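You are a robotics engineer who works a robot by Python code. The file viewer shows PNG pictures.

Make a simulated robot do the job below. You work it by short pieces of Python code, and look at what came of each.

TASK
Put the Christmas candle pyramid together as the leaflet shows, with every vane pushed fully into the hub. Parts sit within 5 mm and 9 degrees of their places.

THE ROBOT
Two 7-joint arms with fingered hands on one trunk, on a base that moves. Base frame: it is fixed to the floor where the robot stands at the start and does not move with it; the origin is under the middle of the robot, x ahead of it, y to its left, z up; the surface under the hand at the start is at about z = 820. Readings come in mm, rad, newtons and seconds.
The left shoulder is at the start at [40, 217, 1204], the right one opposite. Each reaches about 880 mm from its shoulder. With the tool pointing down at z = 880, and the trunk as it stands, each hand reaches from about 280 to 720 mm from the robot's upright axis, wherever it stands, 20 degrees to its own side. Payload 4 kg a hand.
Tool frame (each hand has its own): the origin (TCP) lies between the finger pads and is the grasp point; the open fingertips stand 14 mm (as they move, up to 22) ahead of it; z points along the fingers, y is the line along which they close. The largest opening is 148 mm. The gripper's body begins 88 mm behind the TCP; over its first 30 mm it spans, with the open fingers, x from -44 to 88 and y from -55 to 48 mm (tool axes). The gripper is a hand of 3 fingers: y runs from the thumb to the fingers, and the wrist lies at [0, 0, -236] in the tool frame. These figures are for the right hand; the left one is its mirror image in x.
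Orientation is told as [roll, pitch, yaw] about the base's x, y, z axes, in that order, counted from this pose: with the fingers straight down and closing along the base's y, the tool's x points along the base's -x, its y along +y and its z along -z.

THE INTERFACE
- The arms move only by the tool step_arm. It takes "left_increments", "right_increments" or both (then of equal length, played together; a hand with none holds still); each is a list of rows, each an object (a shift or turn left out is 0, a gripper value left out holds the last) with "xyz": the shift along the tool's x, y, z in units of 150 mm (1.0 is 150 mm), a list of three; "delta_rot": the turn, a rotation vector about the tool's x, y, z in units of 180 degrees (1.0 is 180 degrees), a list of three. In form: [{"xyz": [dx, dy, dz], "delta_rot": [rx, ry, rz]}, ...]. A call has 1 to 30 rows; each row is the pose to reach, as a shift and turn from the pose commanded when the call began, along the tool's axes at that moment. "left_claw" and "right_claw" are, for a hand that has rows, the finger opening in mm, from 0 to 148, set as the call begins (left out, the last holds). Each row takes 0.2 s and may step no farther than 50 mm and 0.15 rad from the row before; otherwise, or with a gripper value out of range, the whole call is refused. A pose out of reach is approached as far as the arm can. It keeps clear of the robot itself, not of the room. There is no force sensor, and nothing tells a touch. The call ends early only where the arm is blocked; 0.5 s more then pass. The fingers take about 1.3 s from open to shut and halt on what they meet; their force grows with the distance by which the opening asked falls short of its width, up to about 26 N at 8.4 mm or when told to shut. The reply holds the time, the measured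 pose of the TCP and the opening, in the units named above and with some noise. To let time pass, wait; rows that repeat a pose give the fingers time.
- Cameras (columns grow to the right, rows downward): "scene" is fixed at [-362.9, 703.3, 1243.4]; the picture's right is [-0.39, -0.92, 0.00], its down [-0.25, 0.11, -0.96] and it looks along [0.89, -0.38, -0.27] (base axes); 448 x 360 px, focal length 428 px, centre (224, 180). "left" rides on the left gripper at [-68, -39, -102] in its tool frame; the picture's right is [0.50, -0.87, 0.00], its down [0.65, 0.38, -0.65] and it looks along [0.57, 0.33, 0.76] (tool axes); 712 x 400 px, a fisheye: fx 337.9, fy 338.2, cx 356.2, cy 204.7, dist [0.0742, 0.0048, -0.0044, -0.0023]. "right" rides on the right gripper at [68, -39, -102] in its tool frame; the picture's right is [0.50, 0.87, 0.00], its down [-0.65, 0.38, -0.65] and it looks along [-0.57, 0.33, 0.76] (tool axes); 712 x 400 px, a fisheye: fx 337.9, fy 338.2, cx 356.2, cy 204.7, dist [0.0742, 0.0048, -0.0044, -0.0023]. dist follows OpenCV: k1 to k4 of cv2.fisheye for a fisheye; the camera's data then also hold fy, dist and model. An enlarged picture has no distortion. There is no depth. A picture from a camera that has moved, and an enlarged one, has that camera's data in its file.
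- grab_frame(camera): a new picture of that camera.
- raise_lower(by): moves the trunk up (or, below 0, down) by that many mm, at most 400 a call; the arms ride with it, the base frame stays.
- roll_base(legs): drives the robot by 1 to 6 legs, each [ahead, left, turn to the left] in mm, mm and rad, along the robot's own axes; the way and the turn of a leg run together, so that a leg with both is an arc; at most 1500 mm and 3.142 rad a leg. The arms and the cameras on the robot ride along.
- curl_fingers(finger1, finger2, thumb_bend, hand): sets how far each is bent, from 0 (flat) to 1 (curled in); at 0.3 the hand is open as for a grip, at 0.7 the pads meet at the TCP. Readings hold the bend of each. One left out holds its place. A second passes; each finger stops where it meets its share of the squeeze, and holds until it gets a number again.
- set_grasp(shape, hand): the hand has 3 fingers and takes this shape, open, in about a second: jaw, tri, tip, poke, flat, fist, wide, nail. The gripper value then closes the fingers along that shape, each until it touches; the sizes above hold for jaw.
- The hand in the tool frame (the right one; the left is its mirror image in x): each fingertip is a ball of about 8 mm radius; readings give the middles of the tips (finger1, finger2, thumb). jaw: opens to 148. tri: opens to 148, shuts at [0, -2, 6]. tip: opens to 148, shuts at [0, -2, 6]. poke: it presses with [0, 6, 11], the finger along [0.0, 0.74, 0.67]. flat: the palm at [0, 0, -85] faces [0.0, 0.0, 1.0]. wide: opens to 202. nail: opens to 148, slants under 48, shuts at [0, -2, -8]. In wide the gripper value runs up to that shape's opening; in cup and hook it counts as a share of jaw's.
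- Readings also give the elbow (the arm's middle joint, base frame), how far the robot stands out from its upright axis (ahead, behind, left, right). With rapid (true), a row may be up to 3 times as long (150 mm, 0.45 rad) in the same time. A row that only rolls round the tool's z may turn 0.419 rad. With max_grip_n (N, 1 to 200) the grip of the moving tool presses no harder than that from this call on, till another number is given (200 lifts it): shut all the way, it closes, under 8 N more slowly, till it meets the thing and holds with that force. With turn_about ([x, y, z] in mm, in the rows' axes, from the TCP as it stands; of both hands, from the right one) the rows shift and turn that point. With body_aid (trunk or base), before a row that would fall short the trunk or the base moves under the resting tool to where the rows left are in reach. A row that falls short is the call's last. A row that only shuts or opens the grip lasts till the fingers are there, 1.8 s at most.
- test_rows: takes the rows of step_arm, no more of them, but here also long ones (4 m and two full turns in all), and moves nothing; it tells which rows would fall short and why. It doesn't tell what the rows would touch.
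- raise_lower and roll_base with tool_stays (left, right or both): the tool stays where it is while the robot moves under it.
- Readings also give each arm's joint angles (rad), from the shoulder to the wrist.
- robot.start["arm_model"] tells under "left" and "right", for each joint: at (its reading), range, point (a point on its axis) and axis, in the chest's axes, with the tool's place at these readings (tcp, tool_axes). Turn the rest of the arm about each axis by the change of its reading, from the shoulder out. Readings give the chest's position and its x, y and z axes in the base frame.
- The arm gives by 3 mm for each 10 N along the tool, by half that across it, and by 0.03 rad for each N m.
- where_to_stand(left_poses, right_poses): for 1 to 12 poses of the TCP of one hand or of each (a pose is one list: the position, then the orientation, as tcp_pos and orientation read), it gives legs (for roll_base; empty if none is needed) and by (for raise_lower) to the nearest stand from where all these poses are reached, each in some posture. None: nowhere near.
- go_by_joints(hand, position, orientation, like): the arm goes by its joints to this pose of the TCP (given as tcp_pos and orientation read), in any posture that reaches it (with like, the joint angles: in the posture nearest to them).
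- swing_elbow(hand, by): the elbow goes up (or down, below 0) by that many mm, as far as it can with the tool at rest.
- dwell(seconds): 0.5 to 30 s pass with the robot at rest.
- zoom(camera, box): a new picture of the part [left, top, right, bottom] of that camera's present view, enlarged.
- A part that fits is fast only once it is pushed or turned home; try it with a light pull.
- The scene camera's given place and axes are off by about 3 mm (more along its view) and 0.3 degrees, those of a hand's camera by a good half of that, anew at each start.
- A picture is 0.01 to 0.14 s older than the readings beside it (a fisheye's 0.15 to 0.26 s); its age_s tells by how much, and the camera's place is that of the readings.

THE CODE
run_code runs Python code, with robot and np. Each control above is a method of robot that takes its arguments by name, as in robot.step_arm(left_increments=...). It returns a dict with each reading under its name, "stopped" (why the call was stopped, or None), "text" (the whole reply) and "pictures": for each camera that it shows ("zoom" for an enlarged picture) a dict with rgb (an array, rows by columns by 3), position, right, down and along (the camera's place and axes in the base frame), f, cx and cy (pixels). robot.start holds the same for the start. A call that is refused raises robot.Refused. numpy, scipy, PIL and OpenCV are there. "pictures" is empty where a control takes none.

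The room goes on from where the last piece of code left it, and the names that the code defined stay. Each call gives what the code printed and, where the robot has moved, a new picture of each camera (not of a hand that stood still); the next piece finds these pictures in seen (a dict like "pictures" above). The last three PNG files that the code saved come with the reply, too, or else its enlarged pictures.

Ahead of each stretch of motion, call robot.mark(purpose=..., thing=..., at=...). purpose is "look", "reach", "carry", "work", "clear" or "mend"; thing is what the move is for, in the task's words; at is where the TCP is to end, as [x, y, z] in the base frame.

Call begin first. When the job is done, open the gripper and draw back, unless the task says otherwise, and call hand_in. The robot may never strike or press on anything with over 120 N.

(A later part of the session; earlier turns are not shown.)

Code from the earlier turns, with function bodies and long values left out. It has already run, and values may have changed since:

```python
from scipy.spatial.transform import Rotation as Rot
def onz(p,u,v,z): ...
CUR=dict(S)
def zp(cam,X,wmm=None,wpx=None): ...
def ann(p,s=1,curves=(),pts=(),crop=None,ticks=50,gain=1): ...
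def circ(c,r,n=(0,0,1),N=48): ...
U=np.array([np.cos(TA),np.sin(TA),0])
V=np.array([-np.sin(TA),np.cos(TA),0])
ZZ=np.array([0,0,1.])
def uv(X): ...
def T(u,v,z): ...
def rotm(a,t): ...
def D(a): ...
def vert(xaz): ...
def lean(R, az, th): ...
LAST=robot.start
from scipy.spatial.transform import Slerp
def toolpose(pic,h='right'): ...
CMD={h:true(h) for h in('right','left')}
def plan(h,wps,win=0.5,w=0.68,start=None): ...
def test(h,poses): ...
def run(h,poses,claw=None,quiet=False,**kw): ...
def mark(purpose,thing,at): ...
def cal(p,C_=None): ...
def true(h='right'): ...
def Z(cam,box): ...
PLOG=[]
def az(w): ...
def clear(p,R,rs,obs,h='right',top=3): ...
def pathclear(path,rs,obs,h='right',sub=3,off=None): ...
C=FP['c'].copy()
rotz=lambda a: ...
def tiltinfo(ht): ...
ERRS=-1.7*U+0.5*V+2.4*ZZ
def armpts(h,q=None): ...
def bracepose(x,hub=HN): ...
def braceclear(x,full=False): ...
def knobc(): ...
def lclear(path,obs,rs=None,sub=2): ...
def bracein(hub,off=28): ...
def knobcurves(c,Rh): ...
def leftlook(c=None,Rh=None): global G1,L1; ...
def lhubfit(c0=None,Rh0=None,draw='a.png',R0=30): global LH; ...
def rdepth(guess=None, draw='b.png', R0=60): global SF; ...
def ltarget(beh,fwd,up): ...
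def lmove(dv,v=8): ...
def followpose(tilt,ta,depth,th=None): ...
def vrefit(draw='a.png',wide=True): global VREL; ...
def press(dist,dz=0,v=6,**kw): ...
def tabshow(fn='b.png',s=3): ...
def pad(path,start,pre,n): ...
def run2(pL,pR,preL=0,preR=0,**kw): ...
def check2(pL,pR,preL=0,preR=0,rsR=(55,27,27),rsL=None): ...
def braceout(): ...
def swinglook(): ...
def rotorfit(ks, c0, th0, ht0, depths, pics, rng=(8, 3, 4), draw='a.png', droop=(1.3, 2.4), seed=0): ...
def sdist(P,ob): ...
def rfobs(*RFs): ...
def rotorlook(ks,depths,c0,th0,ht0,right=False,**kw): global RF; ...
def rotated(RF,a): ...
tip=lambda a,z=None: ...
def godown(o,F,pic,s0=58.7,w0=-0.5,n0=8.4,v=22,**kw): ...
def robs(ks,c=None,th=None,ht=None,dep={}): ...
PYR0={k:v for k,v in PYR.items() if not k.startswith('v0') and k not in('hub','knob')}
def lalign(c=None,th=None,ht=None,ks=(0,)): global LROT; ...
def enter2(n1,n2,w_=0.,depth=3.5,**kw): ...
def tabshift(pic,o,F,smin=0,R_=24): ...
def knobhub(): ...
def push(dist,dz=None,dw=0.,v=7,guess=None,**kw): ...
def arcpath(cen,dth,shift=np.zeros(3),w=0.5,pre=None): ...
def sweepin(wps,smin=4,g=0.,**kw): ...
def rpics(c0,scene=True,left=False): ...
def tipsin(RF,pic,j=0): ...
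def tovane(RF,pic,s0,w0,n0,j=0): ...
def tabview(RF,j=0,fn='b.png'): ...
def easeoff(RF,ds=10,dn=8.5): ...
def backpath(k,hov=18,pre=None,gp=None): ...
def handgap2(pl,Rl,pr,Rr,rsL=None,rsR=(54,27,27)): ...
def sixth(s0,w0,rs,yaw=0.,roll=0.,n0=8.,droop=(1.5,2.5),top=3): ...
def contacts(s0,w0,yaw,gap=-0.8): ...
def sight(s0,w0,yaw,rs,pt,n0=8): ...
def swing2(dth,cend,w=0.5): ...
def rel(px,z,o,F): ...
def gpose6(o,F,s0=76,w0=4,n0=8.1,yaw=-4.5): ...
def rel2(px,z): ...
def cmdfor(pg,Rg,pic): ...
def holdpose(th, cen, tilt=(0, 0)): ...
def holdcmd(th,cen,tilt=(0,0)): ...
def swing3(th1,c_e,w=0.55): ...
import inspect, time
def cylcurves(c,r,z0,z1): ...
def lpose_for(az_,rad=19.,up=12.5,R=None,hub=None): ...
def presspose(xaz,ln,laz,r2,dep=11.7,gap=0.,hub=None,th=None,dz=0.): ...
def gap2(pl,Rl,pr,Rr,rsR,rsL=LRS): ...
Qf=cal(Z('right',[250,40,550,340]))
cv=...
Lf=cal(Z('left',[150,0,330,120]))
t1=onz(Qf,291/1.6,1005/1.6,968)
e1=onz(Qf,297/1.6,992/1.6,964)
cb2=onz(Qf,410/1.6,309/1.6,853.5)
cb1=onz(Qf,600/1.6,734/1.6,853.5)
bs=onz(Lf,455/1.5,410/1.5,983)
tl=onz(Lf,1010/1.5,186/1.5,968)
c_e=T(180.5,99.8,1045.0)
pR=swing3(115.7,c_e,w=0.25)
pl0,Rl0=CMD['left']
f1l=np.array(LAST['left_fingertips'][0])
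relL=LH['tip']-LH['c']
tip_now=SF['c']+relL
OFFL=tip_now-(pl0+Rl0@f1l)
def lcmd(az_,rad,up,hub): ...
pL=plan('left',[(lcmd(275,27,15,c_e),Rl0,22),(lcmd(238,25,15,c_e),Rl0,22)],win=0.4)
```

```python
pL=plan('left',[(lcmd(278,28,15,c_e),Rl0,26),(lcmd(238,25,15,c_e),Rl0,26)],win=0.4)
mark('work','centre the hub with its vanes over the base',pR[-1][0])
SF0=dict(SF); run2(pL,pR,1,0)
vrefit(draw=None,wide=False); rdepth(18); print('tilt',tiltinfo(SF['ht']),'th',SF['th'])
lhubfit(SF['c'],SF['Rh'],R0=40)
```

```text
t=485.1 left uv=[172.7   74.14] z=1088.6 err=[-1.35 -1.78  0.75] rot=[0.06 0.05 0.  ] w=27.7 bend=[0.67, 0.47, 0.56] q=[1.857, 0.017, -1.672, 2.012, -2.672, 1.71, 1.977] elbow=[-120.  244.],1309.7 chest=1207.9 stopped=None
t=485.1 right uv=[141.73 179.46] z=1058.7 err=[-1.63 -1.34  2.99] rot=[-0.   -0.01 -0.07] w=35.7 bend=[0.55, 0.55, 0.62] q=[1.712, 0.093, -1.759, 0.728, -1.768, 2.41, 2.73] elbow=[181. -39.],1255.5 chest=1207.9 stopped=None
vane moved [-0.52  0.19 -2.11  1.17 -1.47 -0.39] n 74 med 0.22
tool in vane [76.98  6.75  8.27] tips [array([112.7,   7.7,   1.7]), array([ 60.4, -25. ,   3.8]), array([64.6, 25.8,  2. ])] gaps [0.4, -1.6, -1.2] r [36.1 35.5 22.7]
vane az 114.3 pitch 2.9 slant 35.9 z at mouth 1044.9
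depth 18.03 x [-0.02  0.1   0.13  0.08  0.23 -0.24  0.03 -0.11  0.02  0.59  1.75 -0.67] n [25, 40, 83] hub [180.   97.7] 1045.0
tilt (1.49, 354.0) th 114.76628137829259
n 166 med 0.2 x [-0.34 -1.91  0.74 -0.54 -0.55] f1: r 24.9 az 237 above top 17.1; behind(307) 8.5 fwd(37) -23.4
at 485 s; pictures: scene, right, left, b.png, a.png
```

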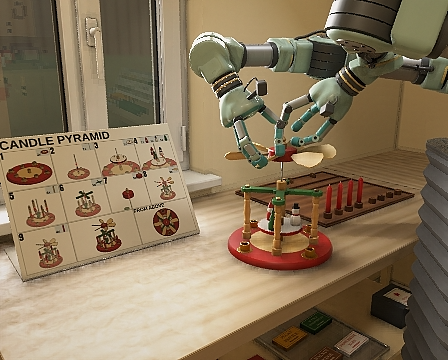

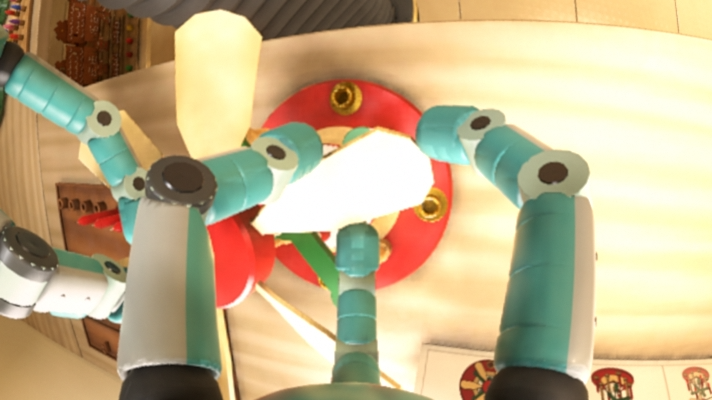

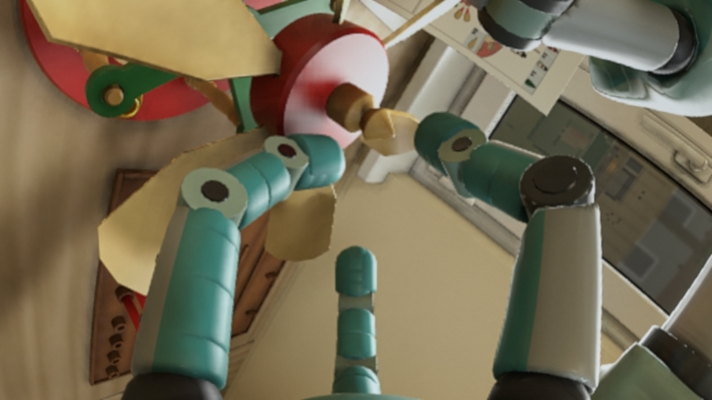

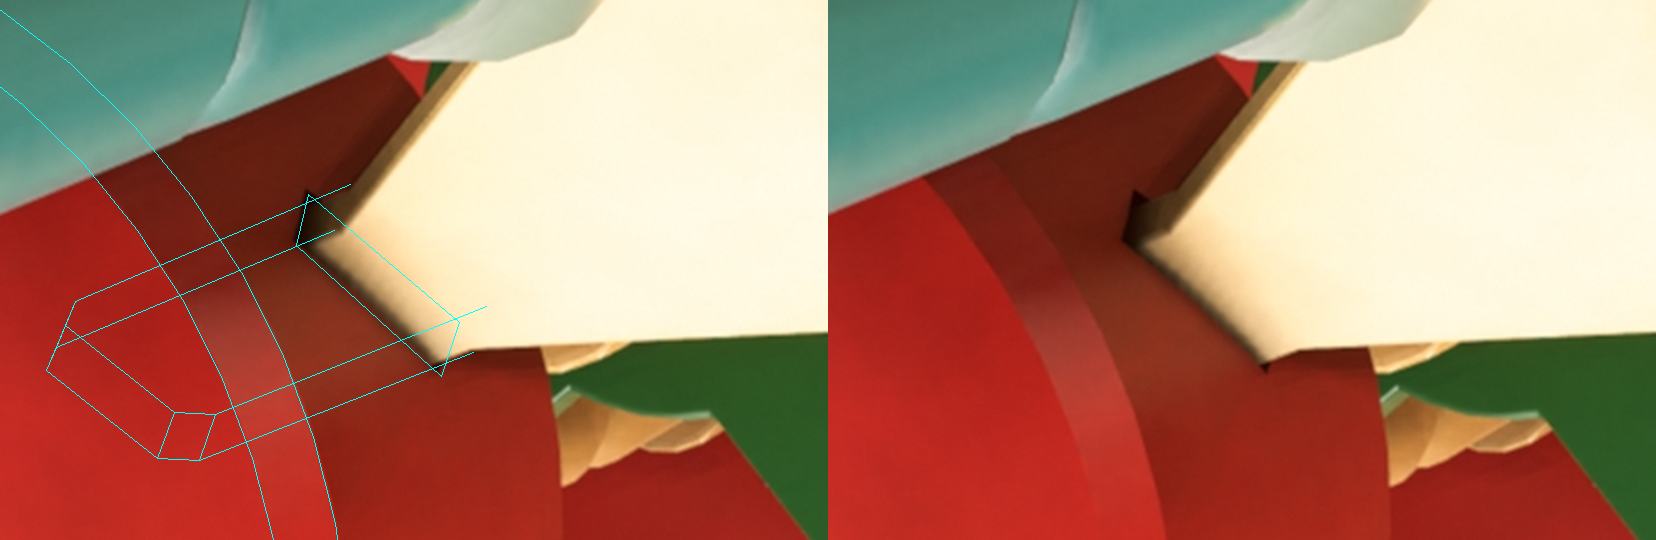

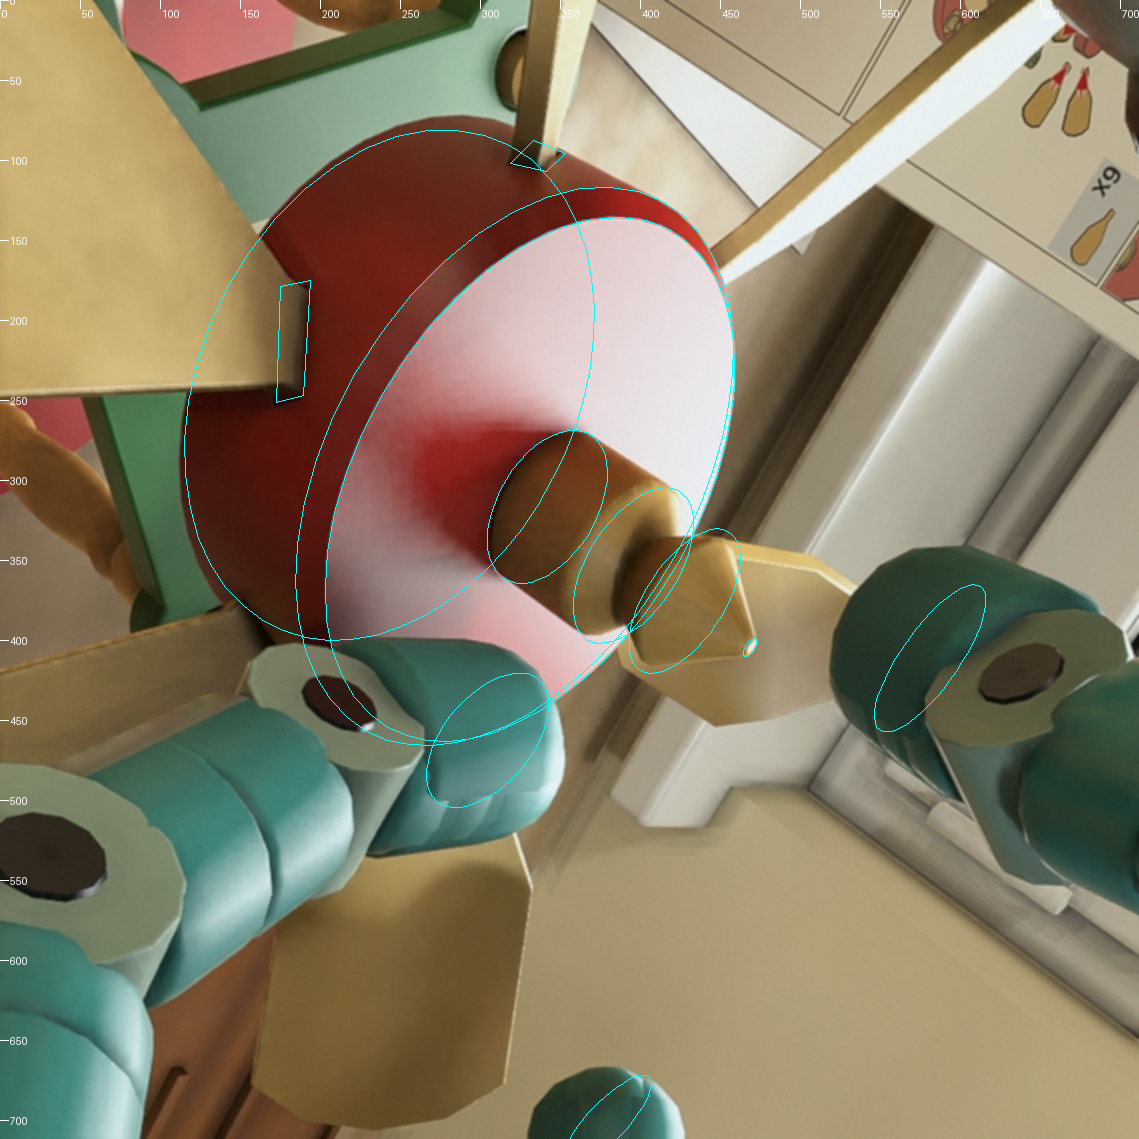

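```python
def frameview(fn='a.png',wpx=110):
    Gf_=cal(zp('scene',np.r_[C[:2],950],wpx=wpx)); cv_=[]
    for k_,v_ in PYR0.items():
        if v_[0]=='cyl' and k_[0]=='b': cv_+=[circ([*v_[1],853.5],11)]
        if k_.startswith('ten'): cv_+=[circ([*v_[1],968],5)]
    cv_+=[circ([*C[:2],983],11)]
    ann(Gf_,2.6,cv_,ticks=0).save(fn)
frameview()
obN=robs(range(6),SF['c'],SF['th'],SF['ht'],{5:11.7}); obN['V0']=('plate',SF['o'],SF['F'])
for lift in (0,3,6,12,25,45):
    print(lift,[clear(SF['pt']-SF['Rt'][:,2]*lift,SF['Rt'],[rr]*3,obN,top=2) for rr in (39,45,82)])
print([ (e[1],) for e in PLOG[-2:]])
```

```text
0 [[(0.7, 'V0', 'f2t'), (5.5, 'V5', 'f2m')], [(3.8, 'V5', 'f2m'), (6.0, 'V0', 'f2t')], [(-9.0, 'V5', 'f2m'), (33.4, 'V1', 'tht')]]
3 [[(2.0, 'V0', 'f2t'), (6.9, 'V5', 'f2m')], [(4.2, 'V5', 'f2m'), (6.9, 'V0', 'f2t')], [(-10.0, 'V5', 'f2m'), (35.9, 'V1', 'tht')]]
6 [[(3.4, 'V0', 'f1t'), (7.6, 'V5', 'f2m')], [(4.4, 'V5', 'f2m'), (8.2, 'V0', 'f2t')], [(-9.0, 'V5', 'f2m'), (38.5, 'V1', 'tht')]]
12 [[(7.0, 'V0', 'f1t'), (8.7, 'V5', 'f2m')], [(5.0, 'V5', 'f2m'), (11.5, 'V0', 'f1t')], [(-9.5, 'V5', 'f2m'), (40.2, 'hub', 'f2t')]]
25 [[(11.4, 'V5', 'f2m'), (17.9, 'V0', 'f1t')], [(7.4, 'V5', 'f2m'), (20.8, 'V0', 'f1t')], [(-9.2, 'V5', 'f2d'), (45.7, 'hub', 'f2t')]]
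45 [[(18.6, 'V5', 'f2d'), (36.8, 'V0', 'f1t')], [(14.1, 'V5', 'f2t'), (38.6, 'V0', 'f1t')], [(-6.4, 'V5', 'f2t'), (55.0, 'hub', 'f2t')]]
[(485.1,), (485.1,)]
at 485 s; pictures: a.png
```

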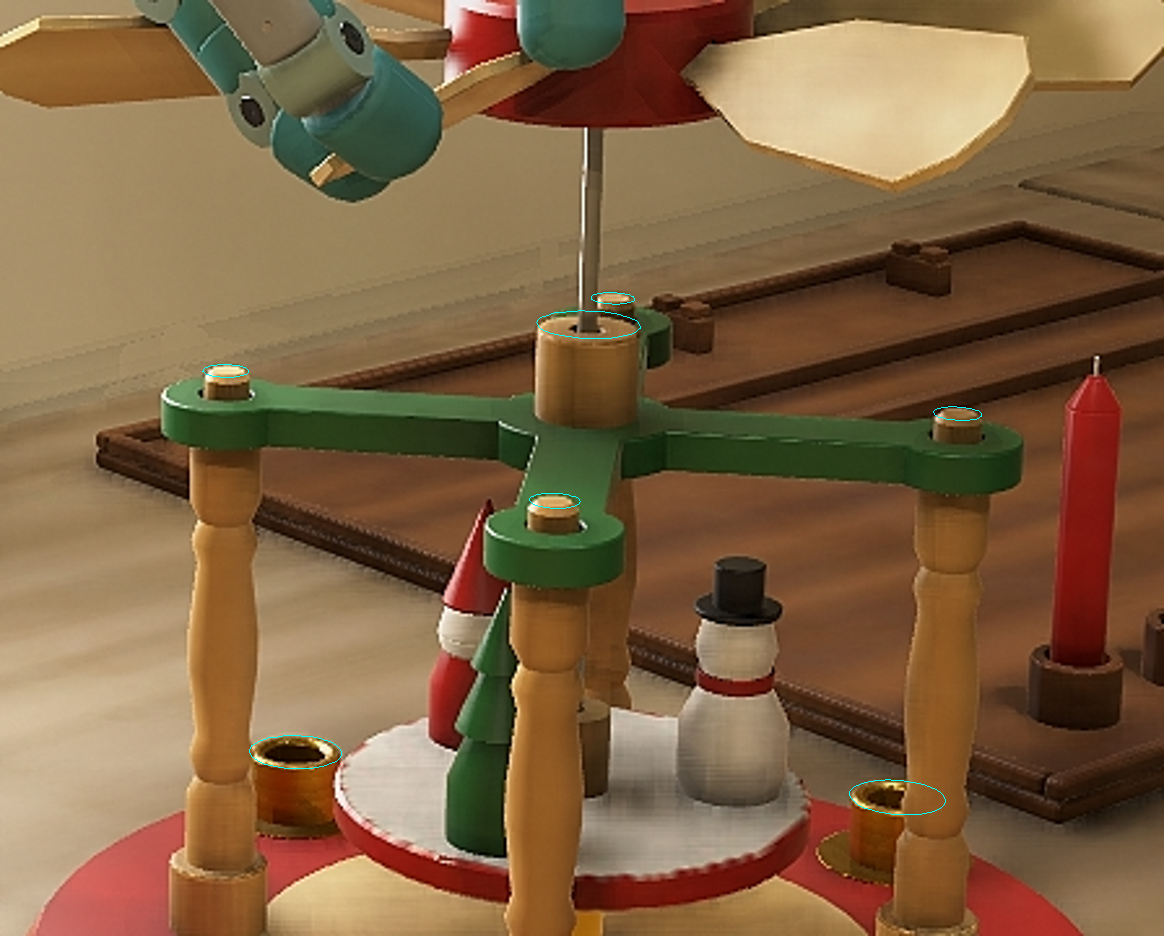

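```python
p0,R0_=CMD['right']; HE=SF['c'].copy(); TH1=SF['th']-60
pP,RP=presspose(TH1+150,14,TH1,82,gap=11,dz=0); pP=pP-ERRS
s1=Slerp([0,1],Rot.from_matrix([R0_,RP])); Ri=lambda t:s1(t).as_matrix()
pa=p0-R0_[:,2]*7; pb=pa-R0_[:,2]*8+ZZ*24; pc=pb+ZZ*28+(pP-p0)*[.25,.25,0]
path1=plan('right',[(pa,R0_,18),(pb,R0_,70),(pc,Ri(.3),120)],win=0.3)
path2=plan('right',[(pP+ZZ*38+D(TH1)*6,Ri(.92),130),(pP+ZZ*10+D(TH1)*2,RP,80),(pP,RP,45)],win=0.4,start=path1[-1])
print(len(path1),len(path2),uv(pP),pP[2])
print(pathclear(path1,[42]*3,obN))
sv=CMD['right']; CMD['right']=path1[-1]
print(pathclear(path2,[82]*3,obN),pathclear(path2,[55]*3,obN)); CMD['right']=sv
plt_,Rlt_=true('left')
for i,(p_,R_) in enumerate(path1+path2):
    g_=gap2(plt_,Rlt_,p_+ERRS,R_,[42]*3 if i<len(path1) else [82]*3); print(i,g_[:3],g_[3][[3,6]])
test('right',path1+path2)
```

```text
8 10 [221.38 153.33] 1068.2295007894206
[(3.0, 'V0', 'f2t', 0), (4.4, 'V5', 'f2m', 0), (33.4, 'hub', 'f2t', 0), (35.9, 'V1', 'tht', 0), (48.5, 'knob', 'tht', 6)]
[(6.2, 'V0', 'f1t', 9), (10.2, 'V5', 'f2t', 9), (22.9, 'V4', 'tht', 9), (36.2, 'knob', 'tht', 3), (36.4, 'hub', 'f1t', 9)] [(-3.6, 'V5', 'f2t', 9), (8.1, 'V4', 'tht', 9), (15.4, 'V0', 'f1t', 9), (22.1, 'hub', 'f1t', 9), (29.6, 'knob', 'tht', 3)]
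0 ((29.0, 'thm', 'thm'), 22.3, 0.0) [0.64 2.66]
1 ((28.2, 'thm', 'thm'), 19.5, 0.0) [0.62 2.63]
2 ((26.5, 'thm', 'thm'), 15.5, 0.0) [0.58 2.58]
3 ((25.3, 'thm', 'thm'), 9.9, 0.0) [0.53 2.51]
4 ((25.0, 'thm', 'thm'), 2.5, 0.0) [0.47 2.37]
5 ((17.7, 'thm', 'thm'), -4.0, 0.0) [0.42 2.15]
6 ((13.2, 'thm', 'thd'), -5.7, 0.0) [0.39 1.96]
7 ((12.1, 'thm', 'thd'), -5.3, 0.0) [0.39 1.9 ]
8 ((-15.0, 'thm', 'tht'), -2.6, 0.0) [0.41 1.9 ]
9 ((-2.9, 'thm', 'tht'), 5.8, 0.0) [0.46 1.89]
10 ((10.8, 'thm', 'tht'), 18.2, 0.0) [0.54 1.87]
11 ((24.5, 'thd', 'tht'), 31.2, 0.0) [0.63 1.85]
12 ((39.7, 'tht', 'tht'), 44.1, 0.0) [0.71 1.82]
13 ((49.4, 'f2t', 'tht'), 55.7, 0.0) [0.8  1.81]
14 ((48.1, 'thm', 'f1m'), 64.2, 0.0) [0.88 1.84]
15 ((44.4, 'thm', 'cam'), 69.1, 0.0) [0.94 1.87]
16 ((37.5, 'thm', 'cam'), 71.3, 0.0) [0.96 1.9 ]
17 ((35.5, 'thm', 'cam'), 71.8, 0.0) [0.97 1.9 ]
18 rows: every row is in reach
right fingertips at the last pose, as now bent (base frame): [[435.0, 270.0, 1070.0], [480.0, 308.0, 1056.0], [484.0, 258.0, 1067.0]]
at 485 s; pictures: scene
```

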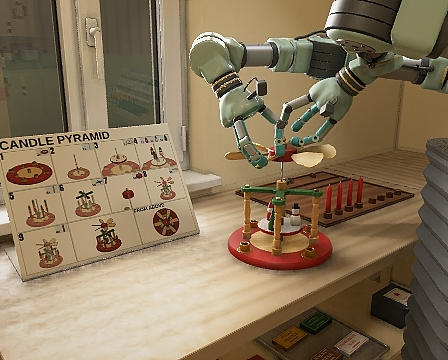

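```python
pP,RP=presspose(TH1+150,17,TH1,82,gap=11,dz=0); pP=pP-ERRS
s1=Slerp([0,1],Rot.from_matrix([R0_,RP])); Ri=lambda t:s1(t).as_matrix()
Rflat=rotm(np.cross(-R0_[:,2],ZZ)/np.linalg.norm(np.cross(-R0_[:,2],ZZ)),np.radians(9))@R0_
Rflat2=rotm(np.cross(-R0_[:,2],ZZ)/np.linalg.norm(np.cross(-R0_[:,2],ZZ)),np.radians(14))@R0_
s2=Slerp([0,1],Rot.from_matrix([Rflat2,RP])); R2i=lambda t:s2(t).as_matrix()
pa=p0-R0_[:,2]*6; pb=pa+ZZ*20-R0_[:,2]*2; pc=T(195,172,0)*[1,1,0]+ZZ*(pP[2]+38)
path1=plan('right',[(pa,R0_,18),(pb,Rflat,60),(pb+ZZ*16+U*12,R2i(.12),110),(pc,R2i(.62),130)],win=0.3)
path2=plan('right',[(pP+ZZ*32+D(TH1)*8,R2i(.95),90),(pP+ZZ*10+D(TH1)*2,RP,80),(pP,RP,45)],win=0.4,start=path1[-1])
print(len(path1),len(path2),uv(pP),pP[2])
print(pathclear(path1,[42]*3,obN))
sv=CMD['right']; CMD['right']=path1[-1]
print(pathclear(path2,[82]*3,obN),pathclear(path2[:3],[42]*3,obN)); CMD['right']=sv
for i,(p_,R_) in enumerate(path1+path2):
    g_=gap2(plt_,Rlt_,p_+ERRS,R_,[42]*3 if i<len(path1) else [82]*3); print(i,g_[:3],g_[3][[3,6]])
test('right',path1+path2)
```

```text
10 7 [222.21 154.52] 1072.2824393156345
[(3.0, 'V0', 'f2t', 0), (4.4, 'V5', 'f2m', 0), (26.7, 'knob', 'tht', 8), (33.4, 'hub', 'f2t', 0), (35.9, 'V1', 'tht', 0)]
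[(10.2, 'V5', 'f2t', 6), (12.5, 'V0', 'f1t', 6), (27.1, 'V4', 'tht', 6), (28.9, 'knob', 'tht', 0), (39.4, 'hub', 'f1t', 6)] [(25.2, 'V5', 'f2t', 2), (28.3, 'knob', 'tht', 0), (44.2, 'hub', 'tht', 2), (48.3, 'V4', 'tht', 2), (49.6, 'V0', 'f1t', 0)]
0 ((29.0, 'thm', 'thm'), 22.3, 0.0) [0.64 2.66]
1 ((28.1, 'thm', 'thm'), 20.3, 0.0) [0.63 2.64]
2 ((25.6, 'thm', 'thm'), 28.3, 0.0) [0.7  2.72]
3 ((22.7, 'thm', 'thm'), 41.4, 0.0) [0.82 2.84]
4 ((18.7, 'thm', 'thm'), 48.1, 0.0) [0.88 2.83]
5 ((13.8, 'thm', 'thm'), 49.1, 0.0) [0.87 2.69]
6 ((10.1, 'thm', 'thm'), 46.6, 0.0) [0.82 2.5 ]
7 ((8.2, 'thm', 'thd'), 44.1, 0.0) [0.78 2.3 ]
8 ((10.8, 'thd', 'tht'), 42.1, 0.0) [0.75 2.13]
9 ((12.8, 'thd', 'tht'), 41.5, 0.0) [0.74 2.07]
10 ((15.1, 'thd', 'tht'), 41.5, 0.0) [0.73 2.02]
11 ((29.2, 'tht', 'tht'), 41.8, 0.0) [0.72 1.89]
12 ((47.7, 'tht', 'tht'), 43.6, 0.0) [0.71 1.75]
13 ((51.2, 'thm', 'f1m'), 48.7, 0.0) [0.75 1.71]
14 ((48.1, 'thm', 'f1m'), 54.2, 0.0) [0.81 1.74]
15 ((46.5, 'thm', 'cam'), 56.9, 0.0) [0.84 1.77]
16 ((44.4, 'thm', 'cam'), 57.6, 0.0) [0.85 1.78]
17 rows: every row is in reach
right fingertips at the last pose, as now bent (base frame): [[435.0, 271.0, 1075.0], [481.0, 309.0, 1058.0], [484.0, 259.0, 1072.0]]
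at 485 s; pictures: scene
```

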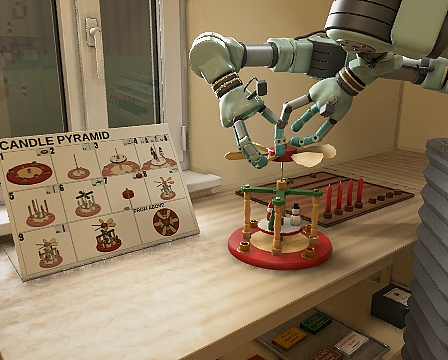

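```python
pc=T(200,180,0)*[1,1,0]+ZZ*(pP[2]+36)
path1=plan('right',[(pa,R0_,18),(pb,Rflat,60),(pb+ZZ*16+U*12+V*5,R2i(.12),110),(pc,R2i(.62),130)],win=0.3)
print(pathclear(path1,[42]*3,obN), min(gap2(plt_,Rlt_,p_+ERRS,R_,[42]*3)[0] for p_,R_ in path1))
mark('clear','sixth vane',path1[-1][0]); run('right',path1,claw=66,max_grip_n=15)
print(LAST['right_fingertips'])
RF=rotorfit((0,1,5),SF['c'],SF['th'],SF['ht'],(18,18,11.7),rpics(SF['c'])) if False else None
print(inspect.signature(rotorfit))
```

```text
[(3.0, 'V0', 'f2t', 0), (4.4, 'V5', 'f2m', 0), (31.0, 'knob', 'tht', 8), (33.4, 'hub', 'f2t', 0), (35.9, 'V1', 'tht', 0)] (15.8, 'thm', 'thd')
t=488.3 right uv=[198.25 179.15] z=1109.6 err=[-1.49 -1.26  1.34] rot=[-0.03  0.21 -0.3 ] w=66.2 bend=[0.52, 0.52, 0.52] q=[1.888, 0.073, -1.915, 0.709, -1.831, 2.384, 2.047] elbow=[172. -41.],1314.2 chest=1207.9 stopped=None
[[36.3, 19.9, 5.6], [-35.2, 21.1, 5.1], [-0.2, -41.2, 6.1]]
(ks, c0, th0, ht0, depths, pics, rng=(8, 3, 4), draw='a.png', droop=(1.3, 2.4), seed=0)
at 488 s; pictures: scene, right
```

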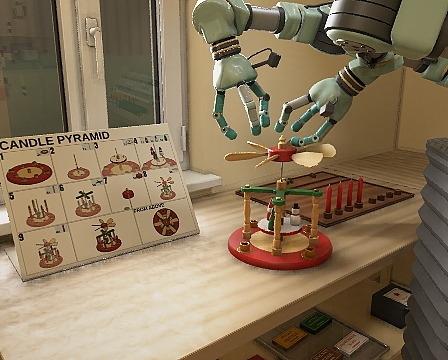

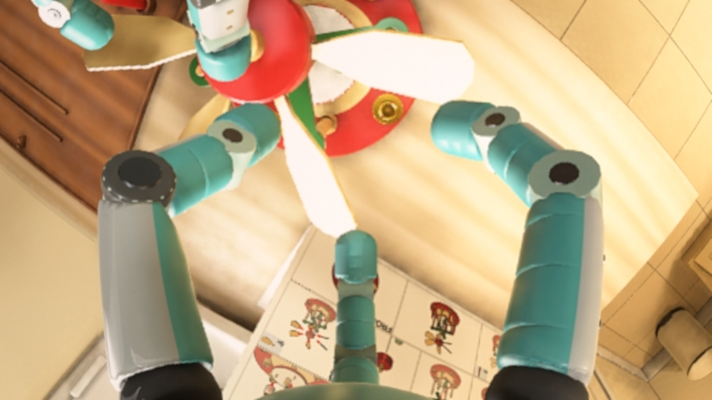

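```python
true('right'); pics=[cal(Z('right',[190,0,490,300])),cal(zp('scene',SF['c'],wpx=130))]
r_=rotorfit((0,1),SF['c'],SF['th']-60,SF['ht']*0,(11.7,18),pics)
print(r_ is None, RF is None)
if r_ is not None: RF=r_
print(RF.keys(), uv(RF['c']),RF['c'][2],RF['th'])
```

```text
hub [181.7  97.4] 1045.8 th 55.9 tilt (1.82, 51.0) vanes(out,pitch,yaw) [[3.1, -0.4, -2.1], [-0.7, -2.7, -0.7]] n [210, 196]
False True
dict_keys(['c', 'Rh', 'vs', 'th', 'ht']) [181.67  97.37] 1045.8106672459487 55.879563456669814
at 488 s; pictures: a.png
```

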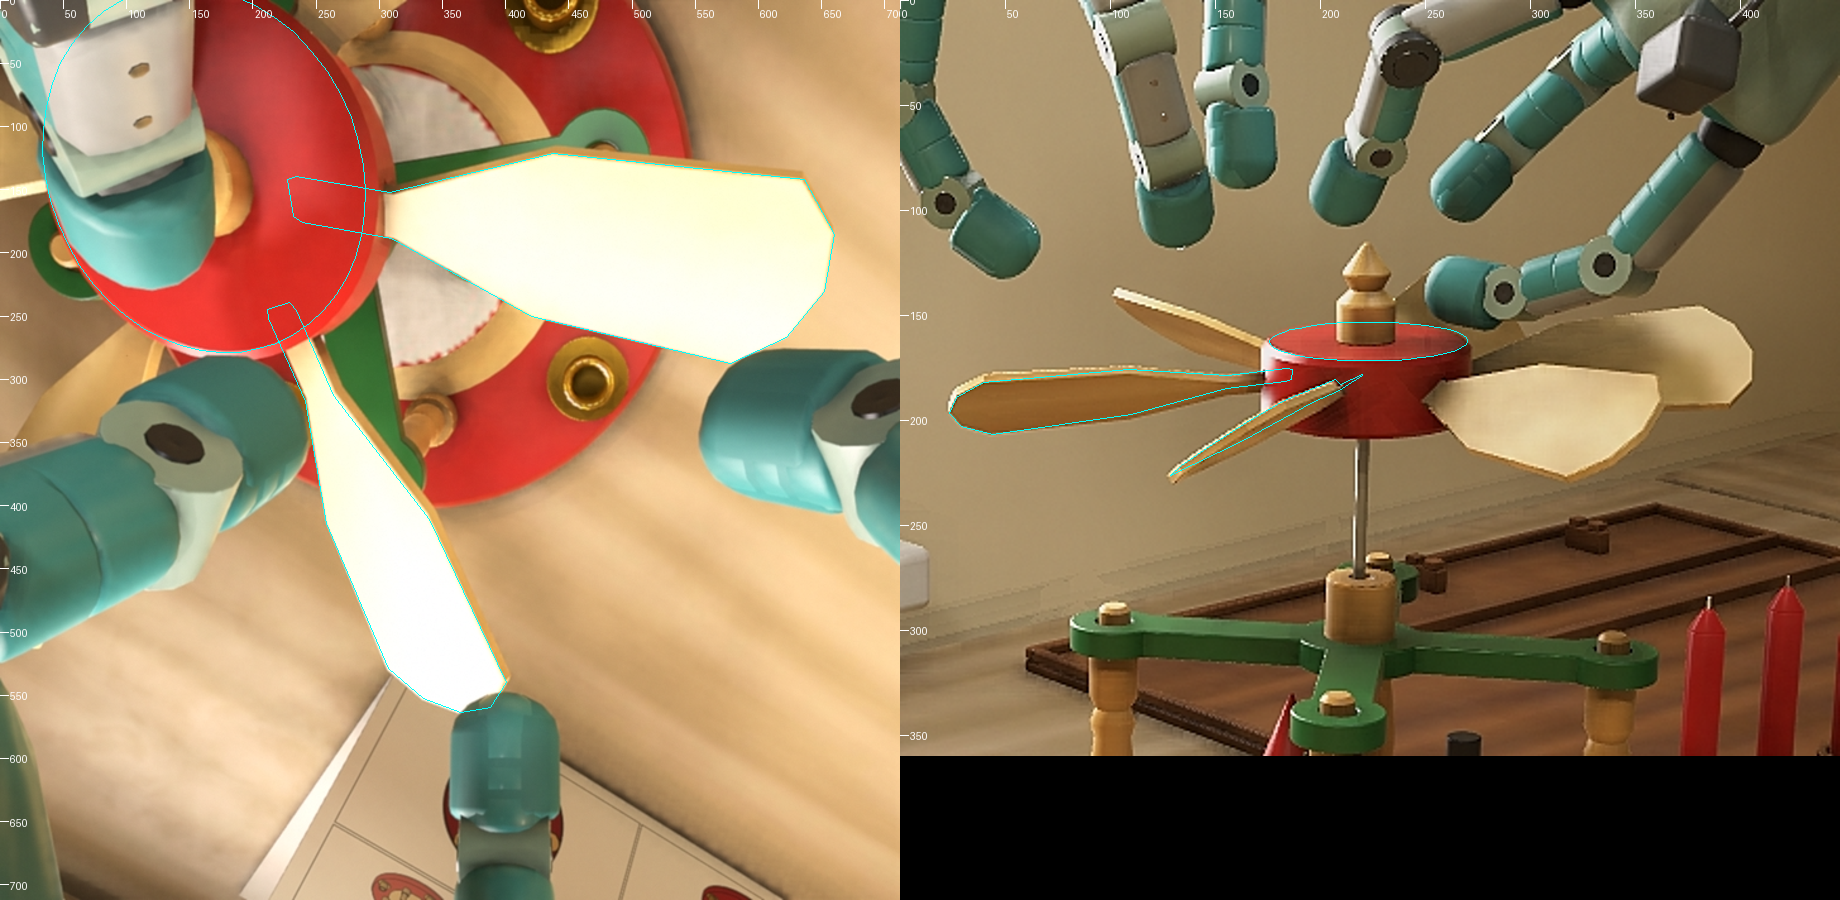

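```python
Rh1=RF['Rh']@rotz(60)
lhubfit(RF['c'],Rh1,R0=20,draw=None)
o1,F1=RF['vs'][0]; apex=o1+F1[:,0]*106; print('apex',uv(apex),apex[2],'az',az(apex-RF['c']))
A1=az(apex-RF['c'])
RP=lean(vert(A1+150),A1,17); f2t=np.array([-71,41,6.])
errn=toolpose(CUR['right'])[0]-CMD['right'][0]; print('errn',errn)
pP=apex+D(A1)*(9.5+7)+ZZ*0.-RP@f2t-np.array([-1.6,0,2.0])
path2=plan('right',[(pP+ZZ*32+D(A1)*10,RP,90),(pP+ZZ*10+D(A1)*3,RP,80),(pP,RP,40)],win=0.4)
obN=robs(range(6),RF['c'],RF['th'],RF['ht'],{0:8.5}); obN['V0']=('plate',*RF['vs'][0]); obN['V1']=('plate',*RF['vs'][1])
print(pathclear(path2,[82]*3,obN),pathclear(path2[:3],[42]*3,obN))
tl_=LH['c']+LH['Rh'][:,2]*(11.1+13)+D(A1+180)*20.5; dvl=tl_-LH['tip']; print('left move',uv(dvl)-uv(dvl*0),dvl[2])
pL=plan('left',[(CMD['left'][0]+dvl,CMD['left'][1],8)],win=0.2)
ok=check2(pL,path2,len(path2)-len(pL),0,rsR=(82,82,82))
if ok:
    mark('reach','first vane, to push it fully in',pP); run2(pL,path2,len(path2)-len(pL),0,right_claw=148)
```

```text
n 173 med 0.17 x [-0.11 -2.09 -0.22  0.36  0.02] f1: r 25.6 az 233 above top 16.7; behind(307) 7.1 fwd(37) -24.6
apex [259.55 199.76] 1032.9025420847718 az 52.74510572249785
errn [-0.96 -2.    1.47]
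[(2.3, 'V1', 'f1t', 7), (6.4, 'V0', 'f2t', 7), (19.6, 'V5', 'tht', 7), (26.7, 'knob', 'tht', 0), (34.6, 'hub', 'f1t', 7)] [(25.9, 'V0', 'f2t', 2), (31.4, 'knob', 'tht', 1), (38.0, 'hub', 'tht', 2), (41.8, 'V5', 'tht', 2), (49.2, 'V1', 'f1t', 2)]
left move [2.87 4.11] -4.390474287109328
hands (14.5, 0, 'tht', 'tht') arm (28.5, 0) 8 rows every row is in reach
left fingertips at the last pose, as now bent (base frame): [[439.0, 195.0, 1070.0], [486.0, 165.0, 1089.0], [448.0, 227.0, 1096.0]]
right fingertips at the last pose, as now ben
t=491.0 left uv=[175.36  78.08] z=1083.5 err=[-1.5  -2.    0.07] rot=[0.06 0.13 0.05] w=27.7 bend=[0.67, 0.47, 0.56] q=[1.845, 0.023, -1.681, 2.004, -2.681, 1.698, 1.972] elbow=[-121.  250.],1306.2 chest=1207.9 stopped=None
t=491.0 right uv=[223.33 150.41] z=1062.8 err=[-1.05 -1.38  2.15] rot=[ 0.25  0.14 -0.05] w=147.3 bend=[0.3, 0.3, 0.3] q=[1.838, 0.204, -1.883, 0.934, -1.838, 2.21, 1.876] elbow=[205. -72.],1293.6 chest=1207.9 stopped=None
at 491 s; pictures: scene, right, left, 1634_zoom.png
```

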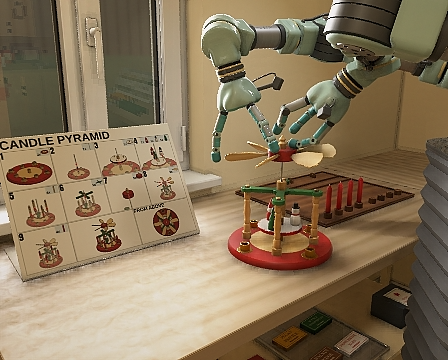

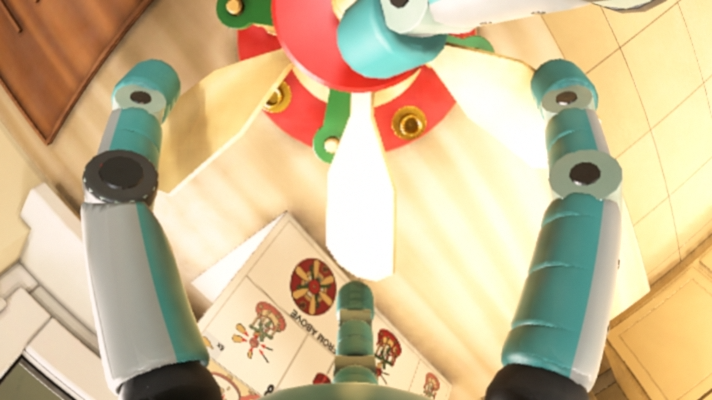

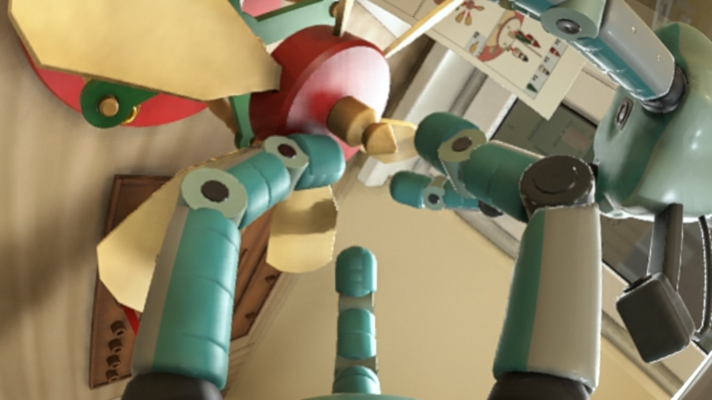

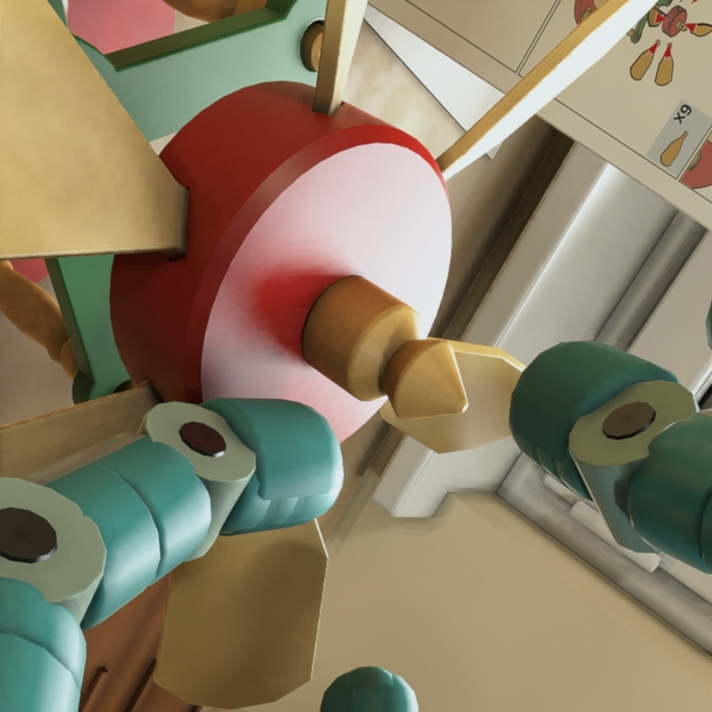

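```python
def look1(dep,fn='a.png'):
    global RF,PICS
    true('right'); PICS=[cal(Z('right',[216,30,516,330])),cal(zp('scene',RF['c']+D(50)*35,wpx=112))]
    RF=rotorfit((0,1),RF['c'],RF['th'],RF['ht'],(dep,18),PICS,rng=(4,3,3),draw=fn)
    o_,F_=RF['vs'][0]; ap=o_+F_[:,0]*106; pt_,Rt_=toolpose(CUR['right']); tp=[pt_+Rt_@f for f in np.array(LAST['right_fingertips'])]; a_=az(ap-RF['c'])
    print('depth',round(32-(o_-RF['c'])@RF['Rh'][:,0],1),'apex',uv(ap).round(1),ap[2].round(1),'az',round(a_,1),'f2 rel apex (out,ccw,up)',np.round([(tp[1]-ap)@D(a_),(tp[1]-ap)@D(a_+90),(tp[1]-ap)[2]],1))
    print('f1 to vane6',(sdist(np.array([tp[0]]),('plate',*RF['vs'][1]))-9.5).round(1))
    return ap,tp
ap,tp=look1(9)
lhubfit(RF['c'],RF['Rh']@rotz(60),R0=20,draw='b.png')
```

```text
hub [181.9  98.7] 1046.2 th 55.5 tilt (0.85, 64.0) vanes(out,pitch,yaw) [[-0.4, 0.4, -0.9], [-0.6, -1.9, -0.4]] n [128, 155]
depth 9.3 apex [258.9 200.6] 1033.1 az 52.9 f2 rel apex (out,ccw,up) [15.2 -2.3 -0. ]
f1 to vane6 [1.6]
n 161 med 0.2 x [ 0.15 -3.24 -1.41 -0.5   0.7 ] f1: r 20.7 az 233 above top 12.0; behind(307) 5.7 fwd(37) -19.9
at 491 s; pictures: a.png, b.png
```

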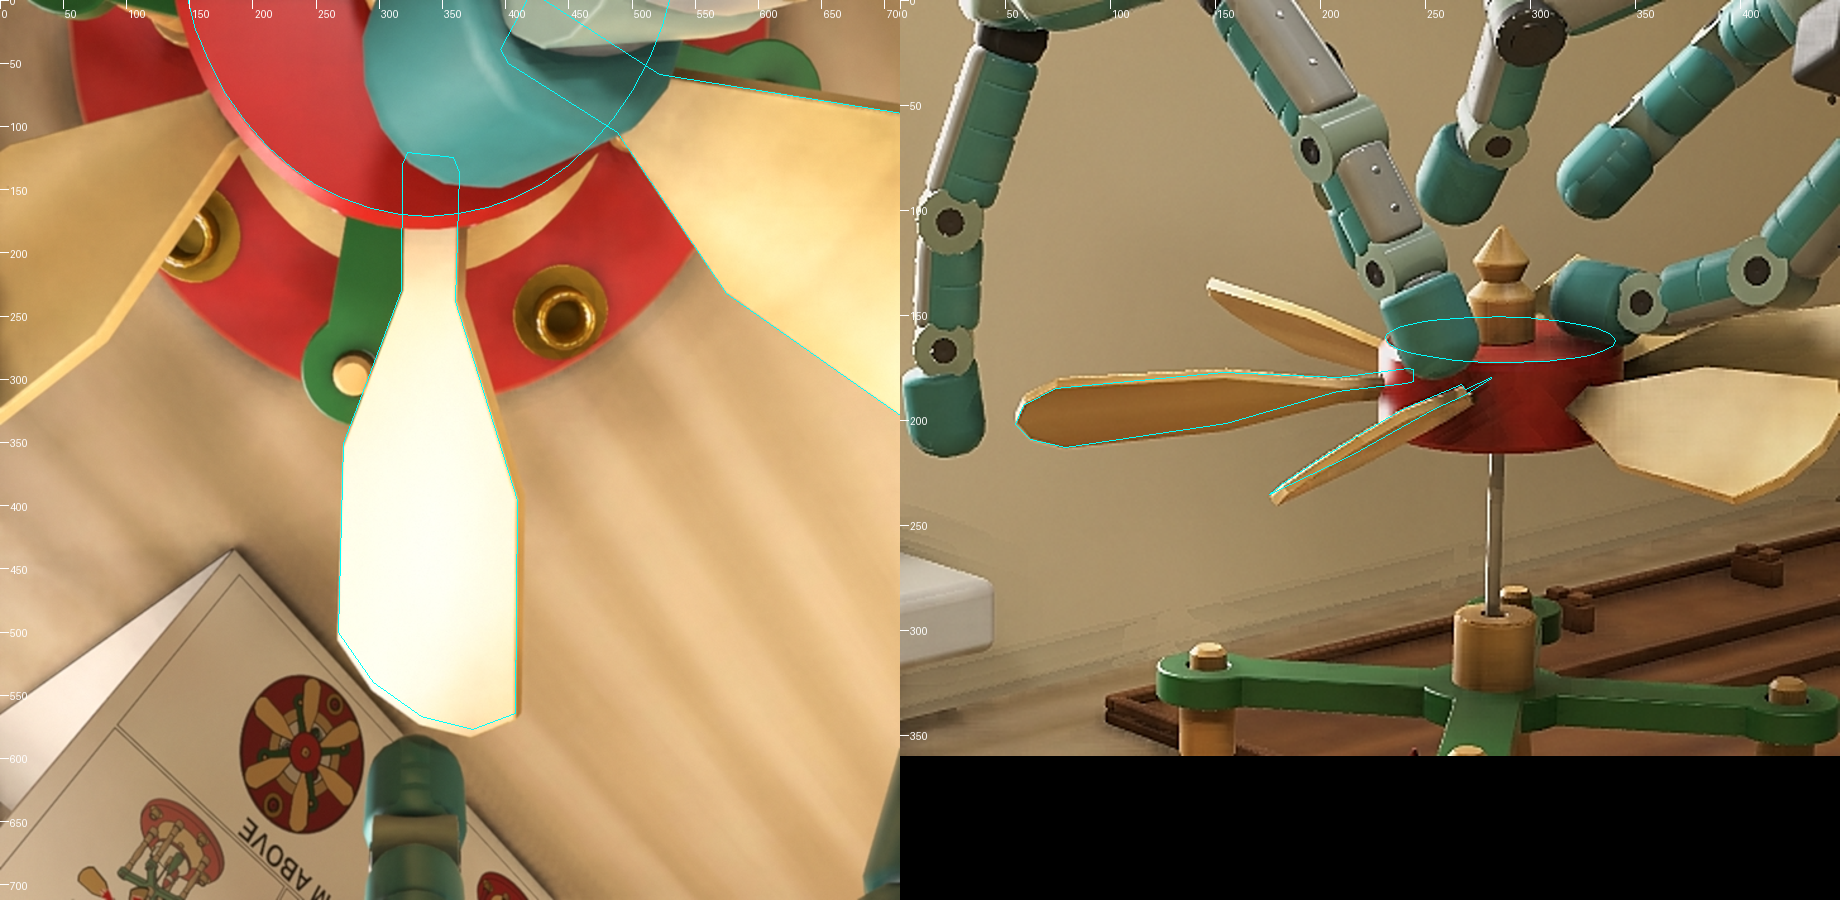

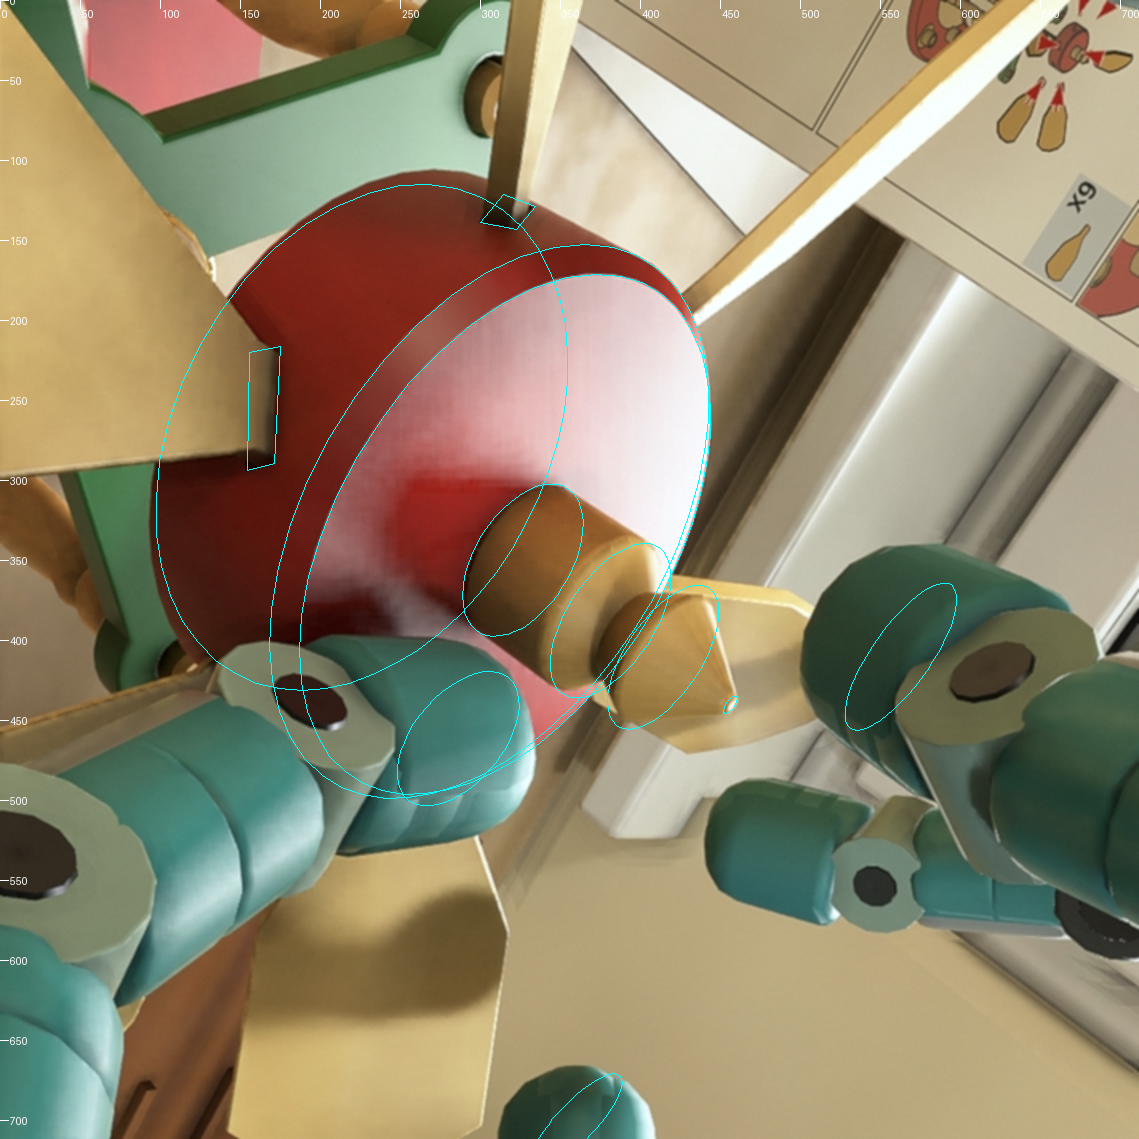

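```python
A1=53.5; p0,R0_=CMD['right']
pa=p0-D(A1)*7+D(A1+90)*1.5-ZZ*1.0; pb=pa-D(A1)*9+D(A1+90)*3+ZZ*4.5
pR=plan('right',[(pa,R0_,14),(pb,R0_,8)],win=0.2)
pL=plan('left',[(CMD['left'][0]+D(A1+2)*2.6,CMD['left'][1],6)],win=0.2)
mark('work','first vane fully into the hub',pb); run2(pL,pR,0,0)
ap,tp=look1(14)
lhubfit(RF['c'],RF['Rh']@rotz(60),R0=20,draw=None)
```

```text
t=493.5 left uv=[176.71  80.16] z=1082.5 err=[-1.62 -2.09 -0.97] rot=[0.08 0.1  0.03] w=27.8 bend=[0.67, 0.47, 0.56] q=[1.841, 0.026, -1.682, 1.998, -2.681, 1.693, 1.969] elbow=[-122.  250.],1301.1 chest=1207.9 stopped=None
t=493.5 right uv=[209.25 140.67] z=1065.9 err=[-2.08 -1.18  1.79] rot=[ 0.28  0.08 -0.02] w=147.3 bend=[0.3, 0.3, 0.3] q=[1.847, 0.251, -1.847, 1.065, -1.833, 2.189, 1.979] elbow=[214. -86.],1299.0 chest=1207.9 stopped=None
hub [180.4  97.3] 1045.8 th 55.7 tilt (1.61, 69.0) vanes(out,pitch,yaw) [[-0.4, -2.5, 1.2], [-0.5, -1.8, -0.5]] n [119, 173]
depth 14.4 apex [253.  197.3] 1041.5 az 54.0 f2 rel apex (out,ccw,up) [ 7.7  0.4 -5. ]
f1 to vane6 [8.6]
n 147 med 0.18 x [ 0.25 -4.46 -0.02 -1.12  0.19] f1: r 16.6 az 238 above top 11.8; behind(307) 5.9 fwd(37) -15.5
at 494 s; pictures: scene, right, a.png
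```

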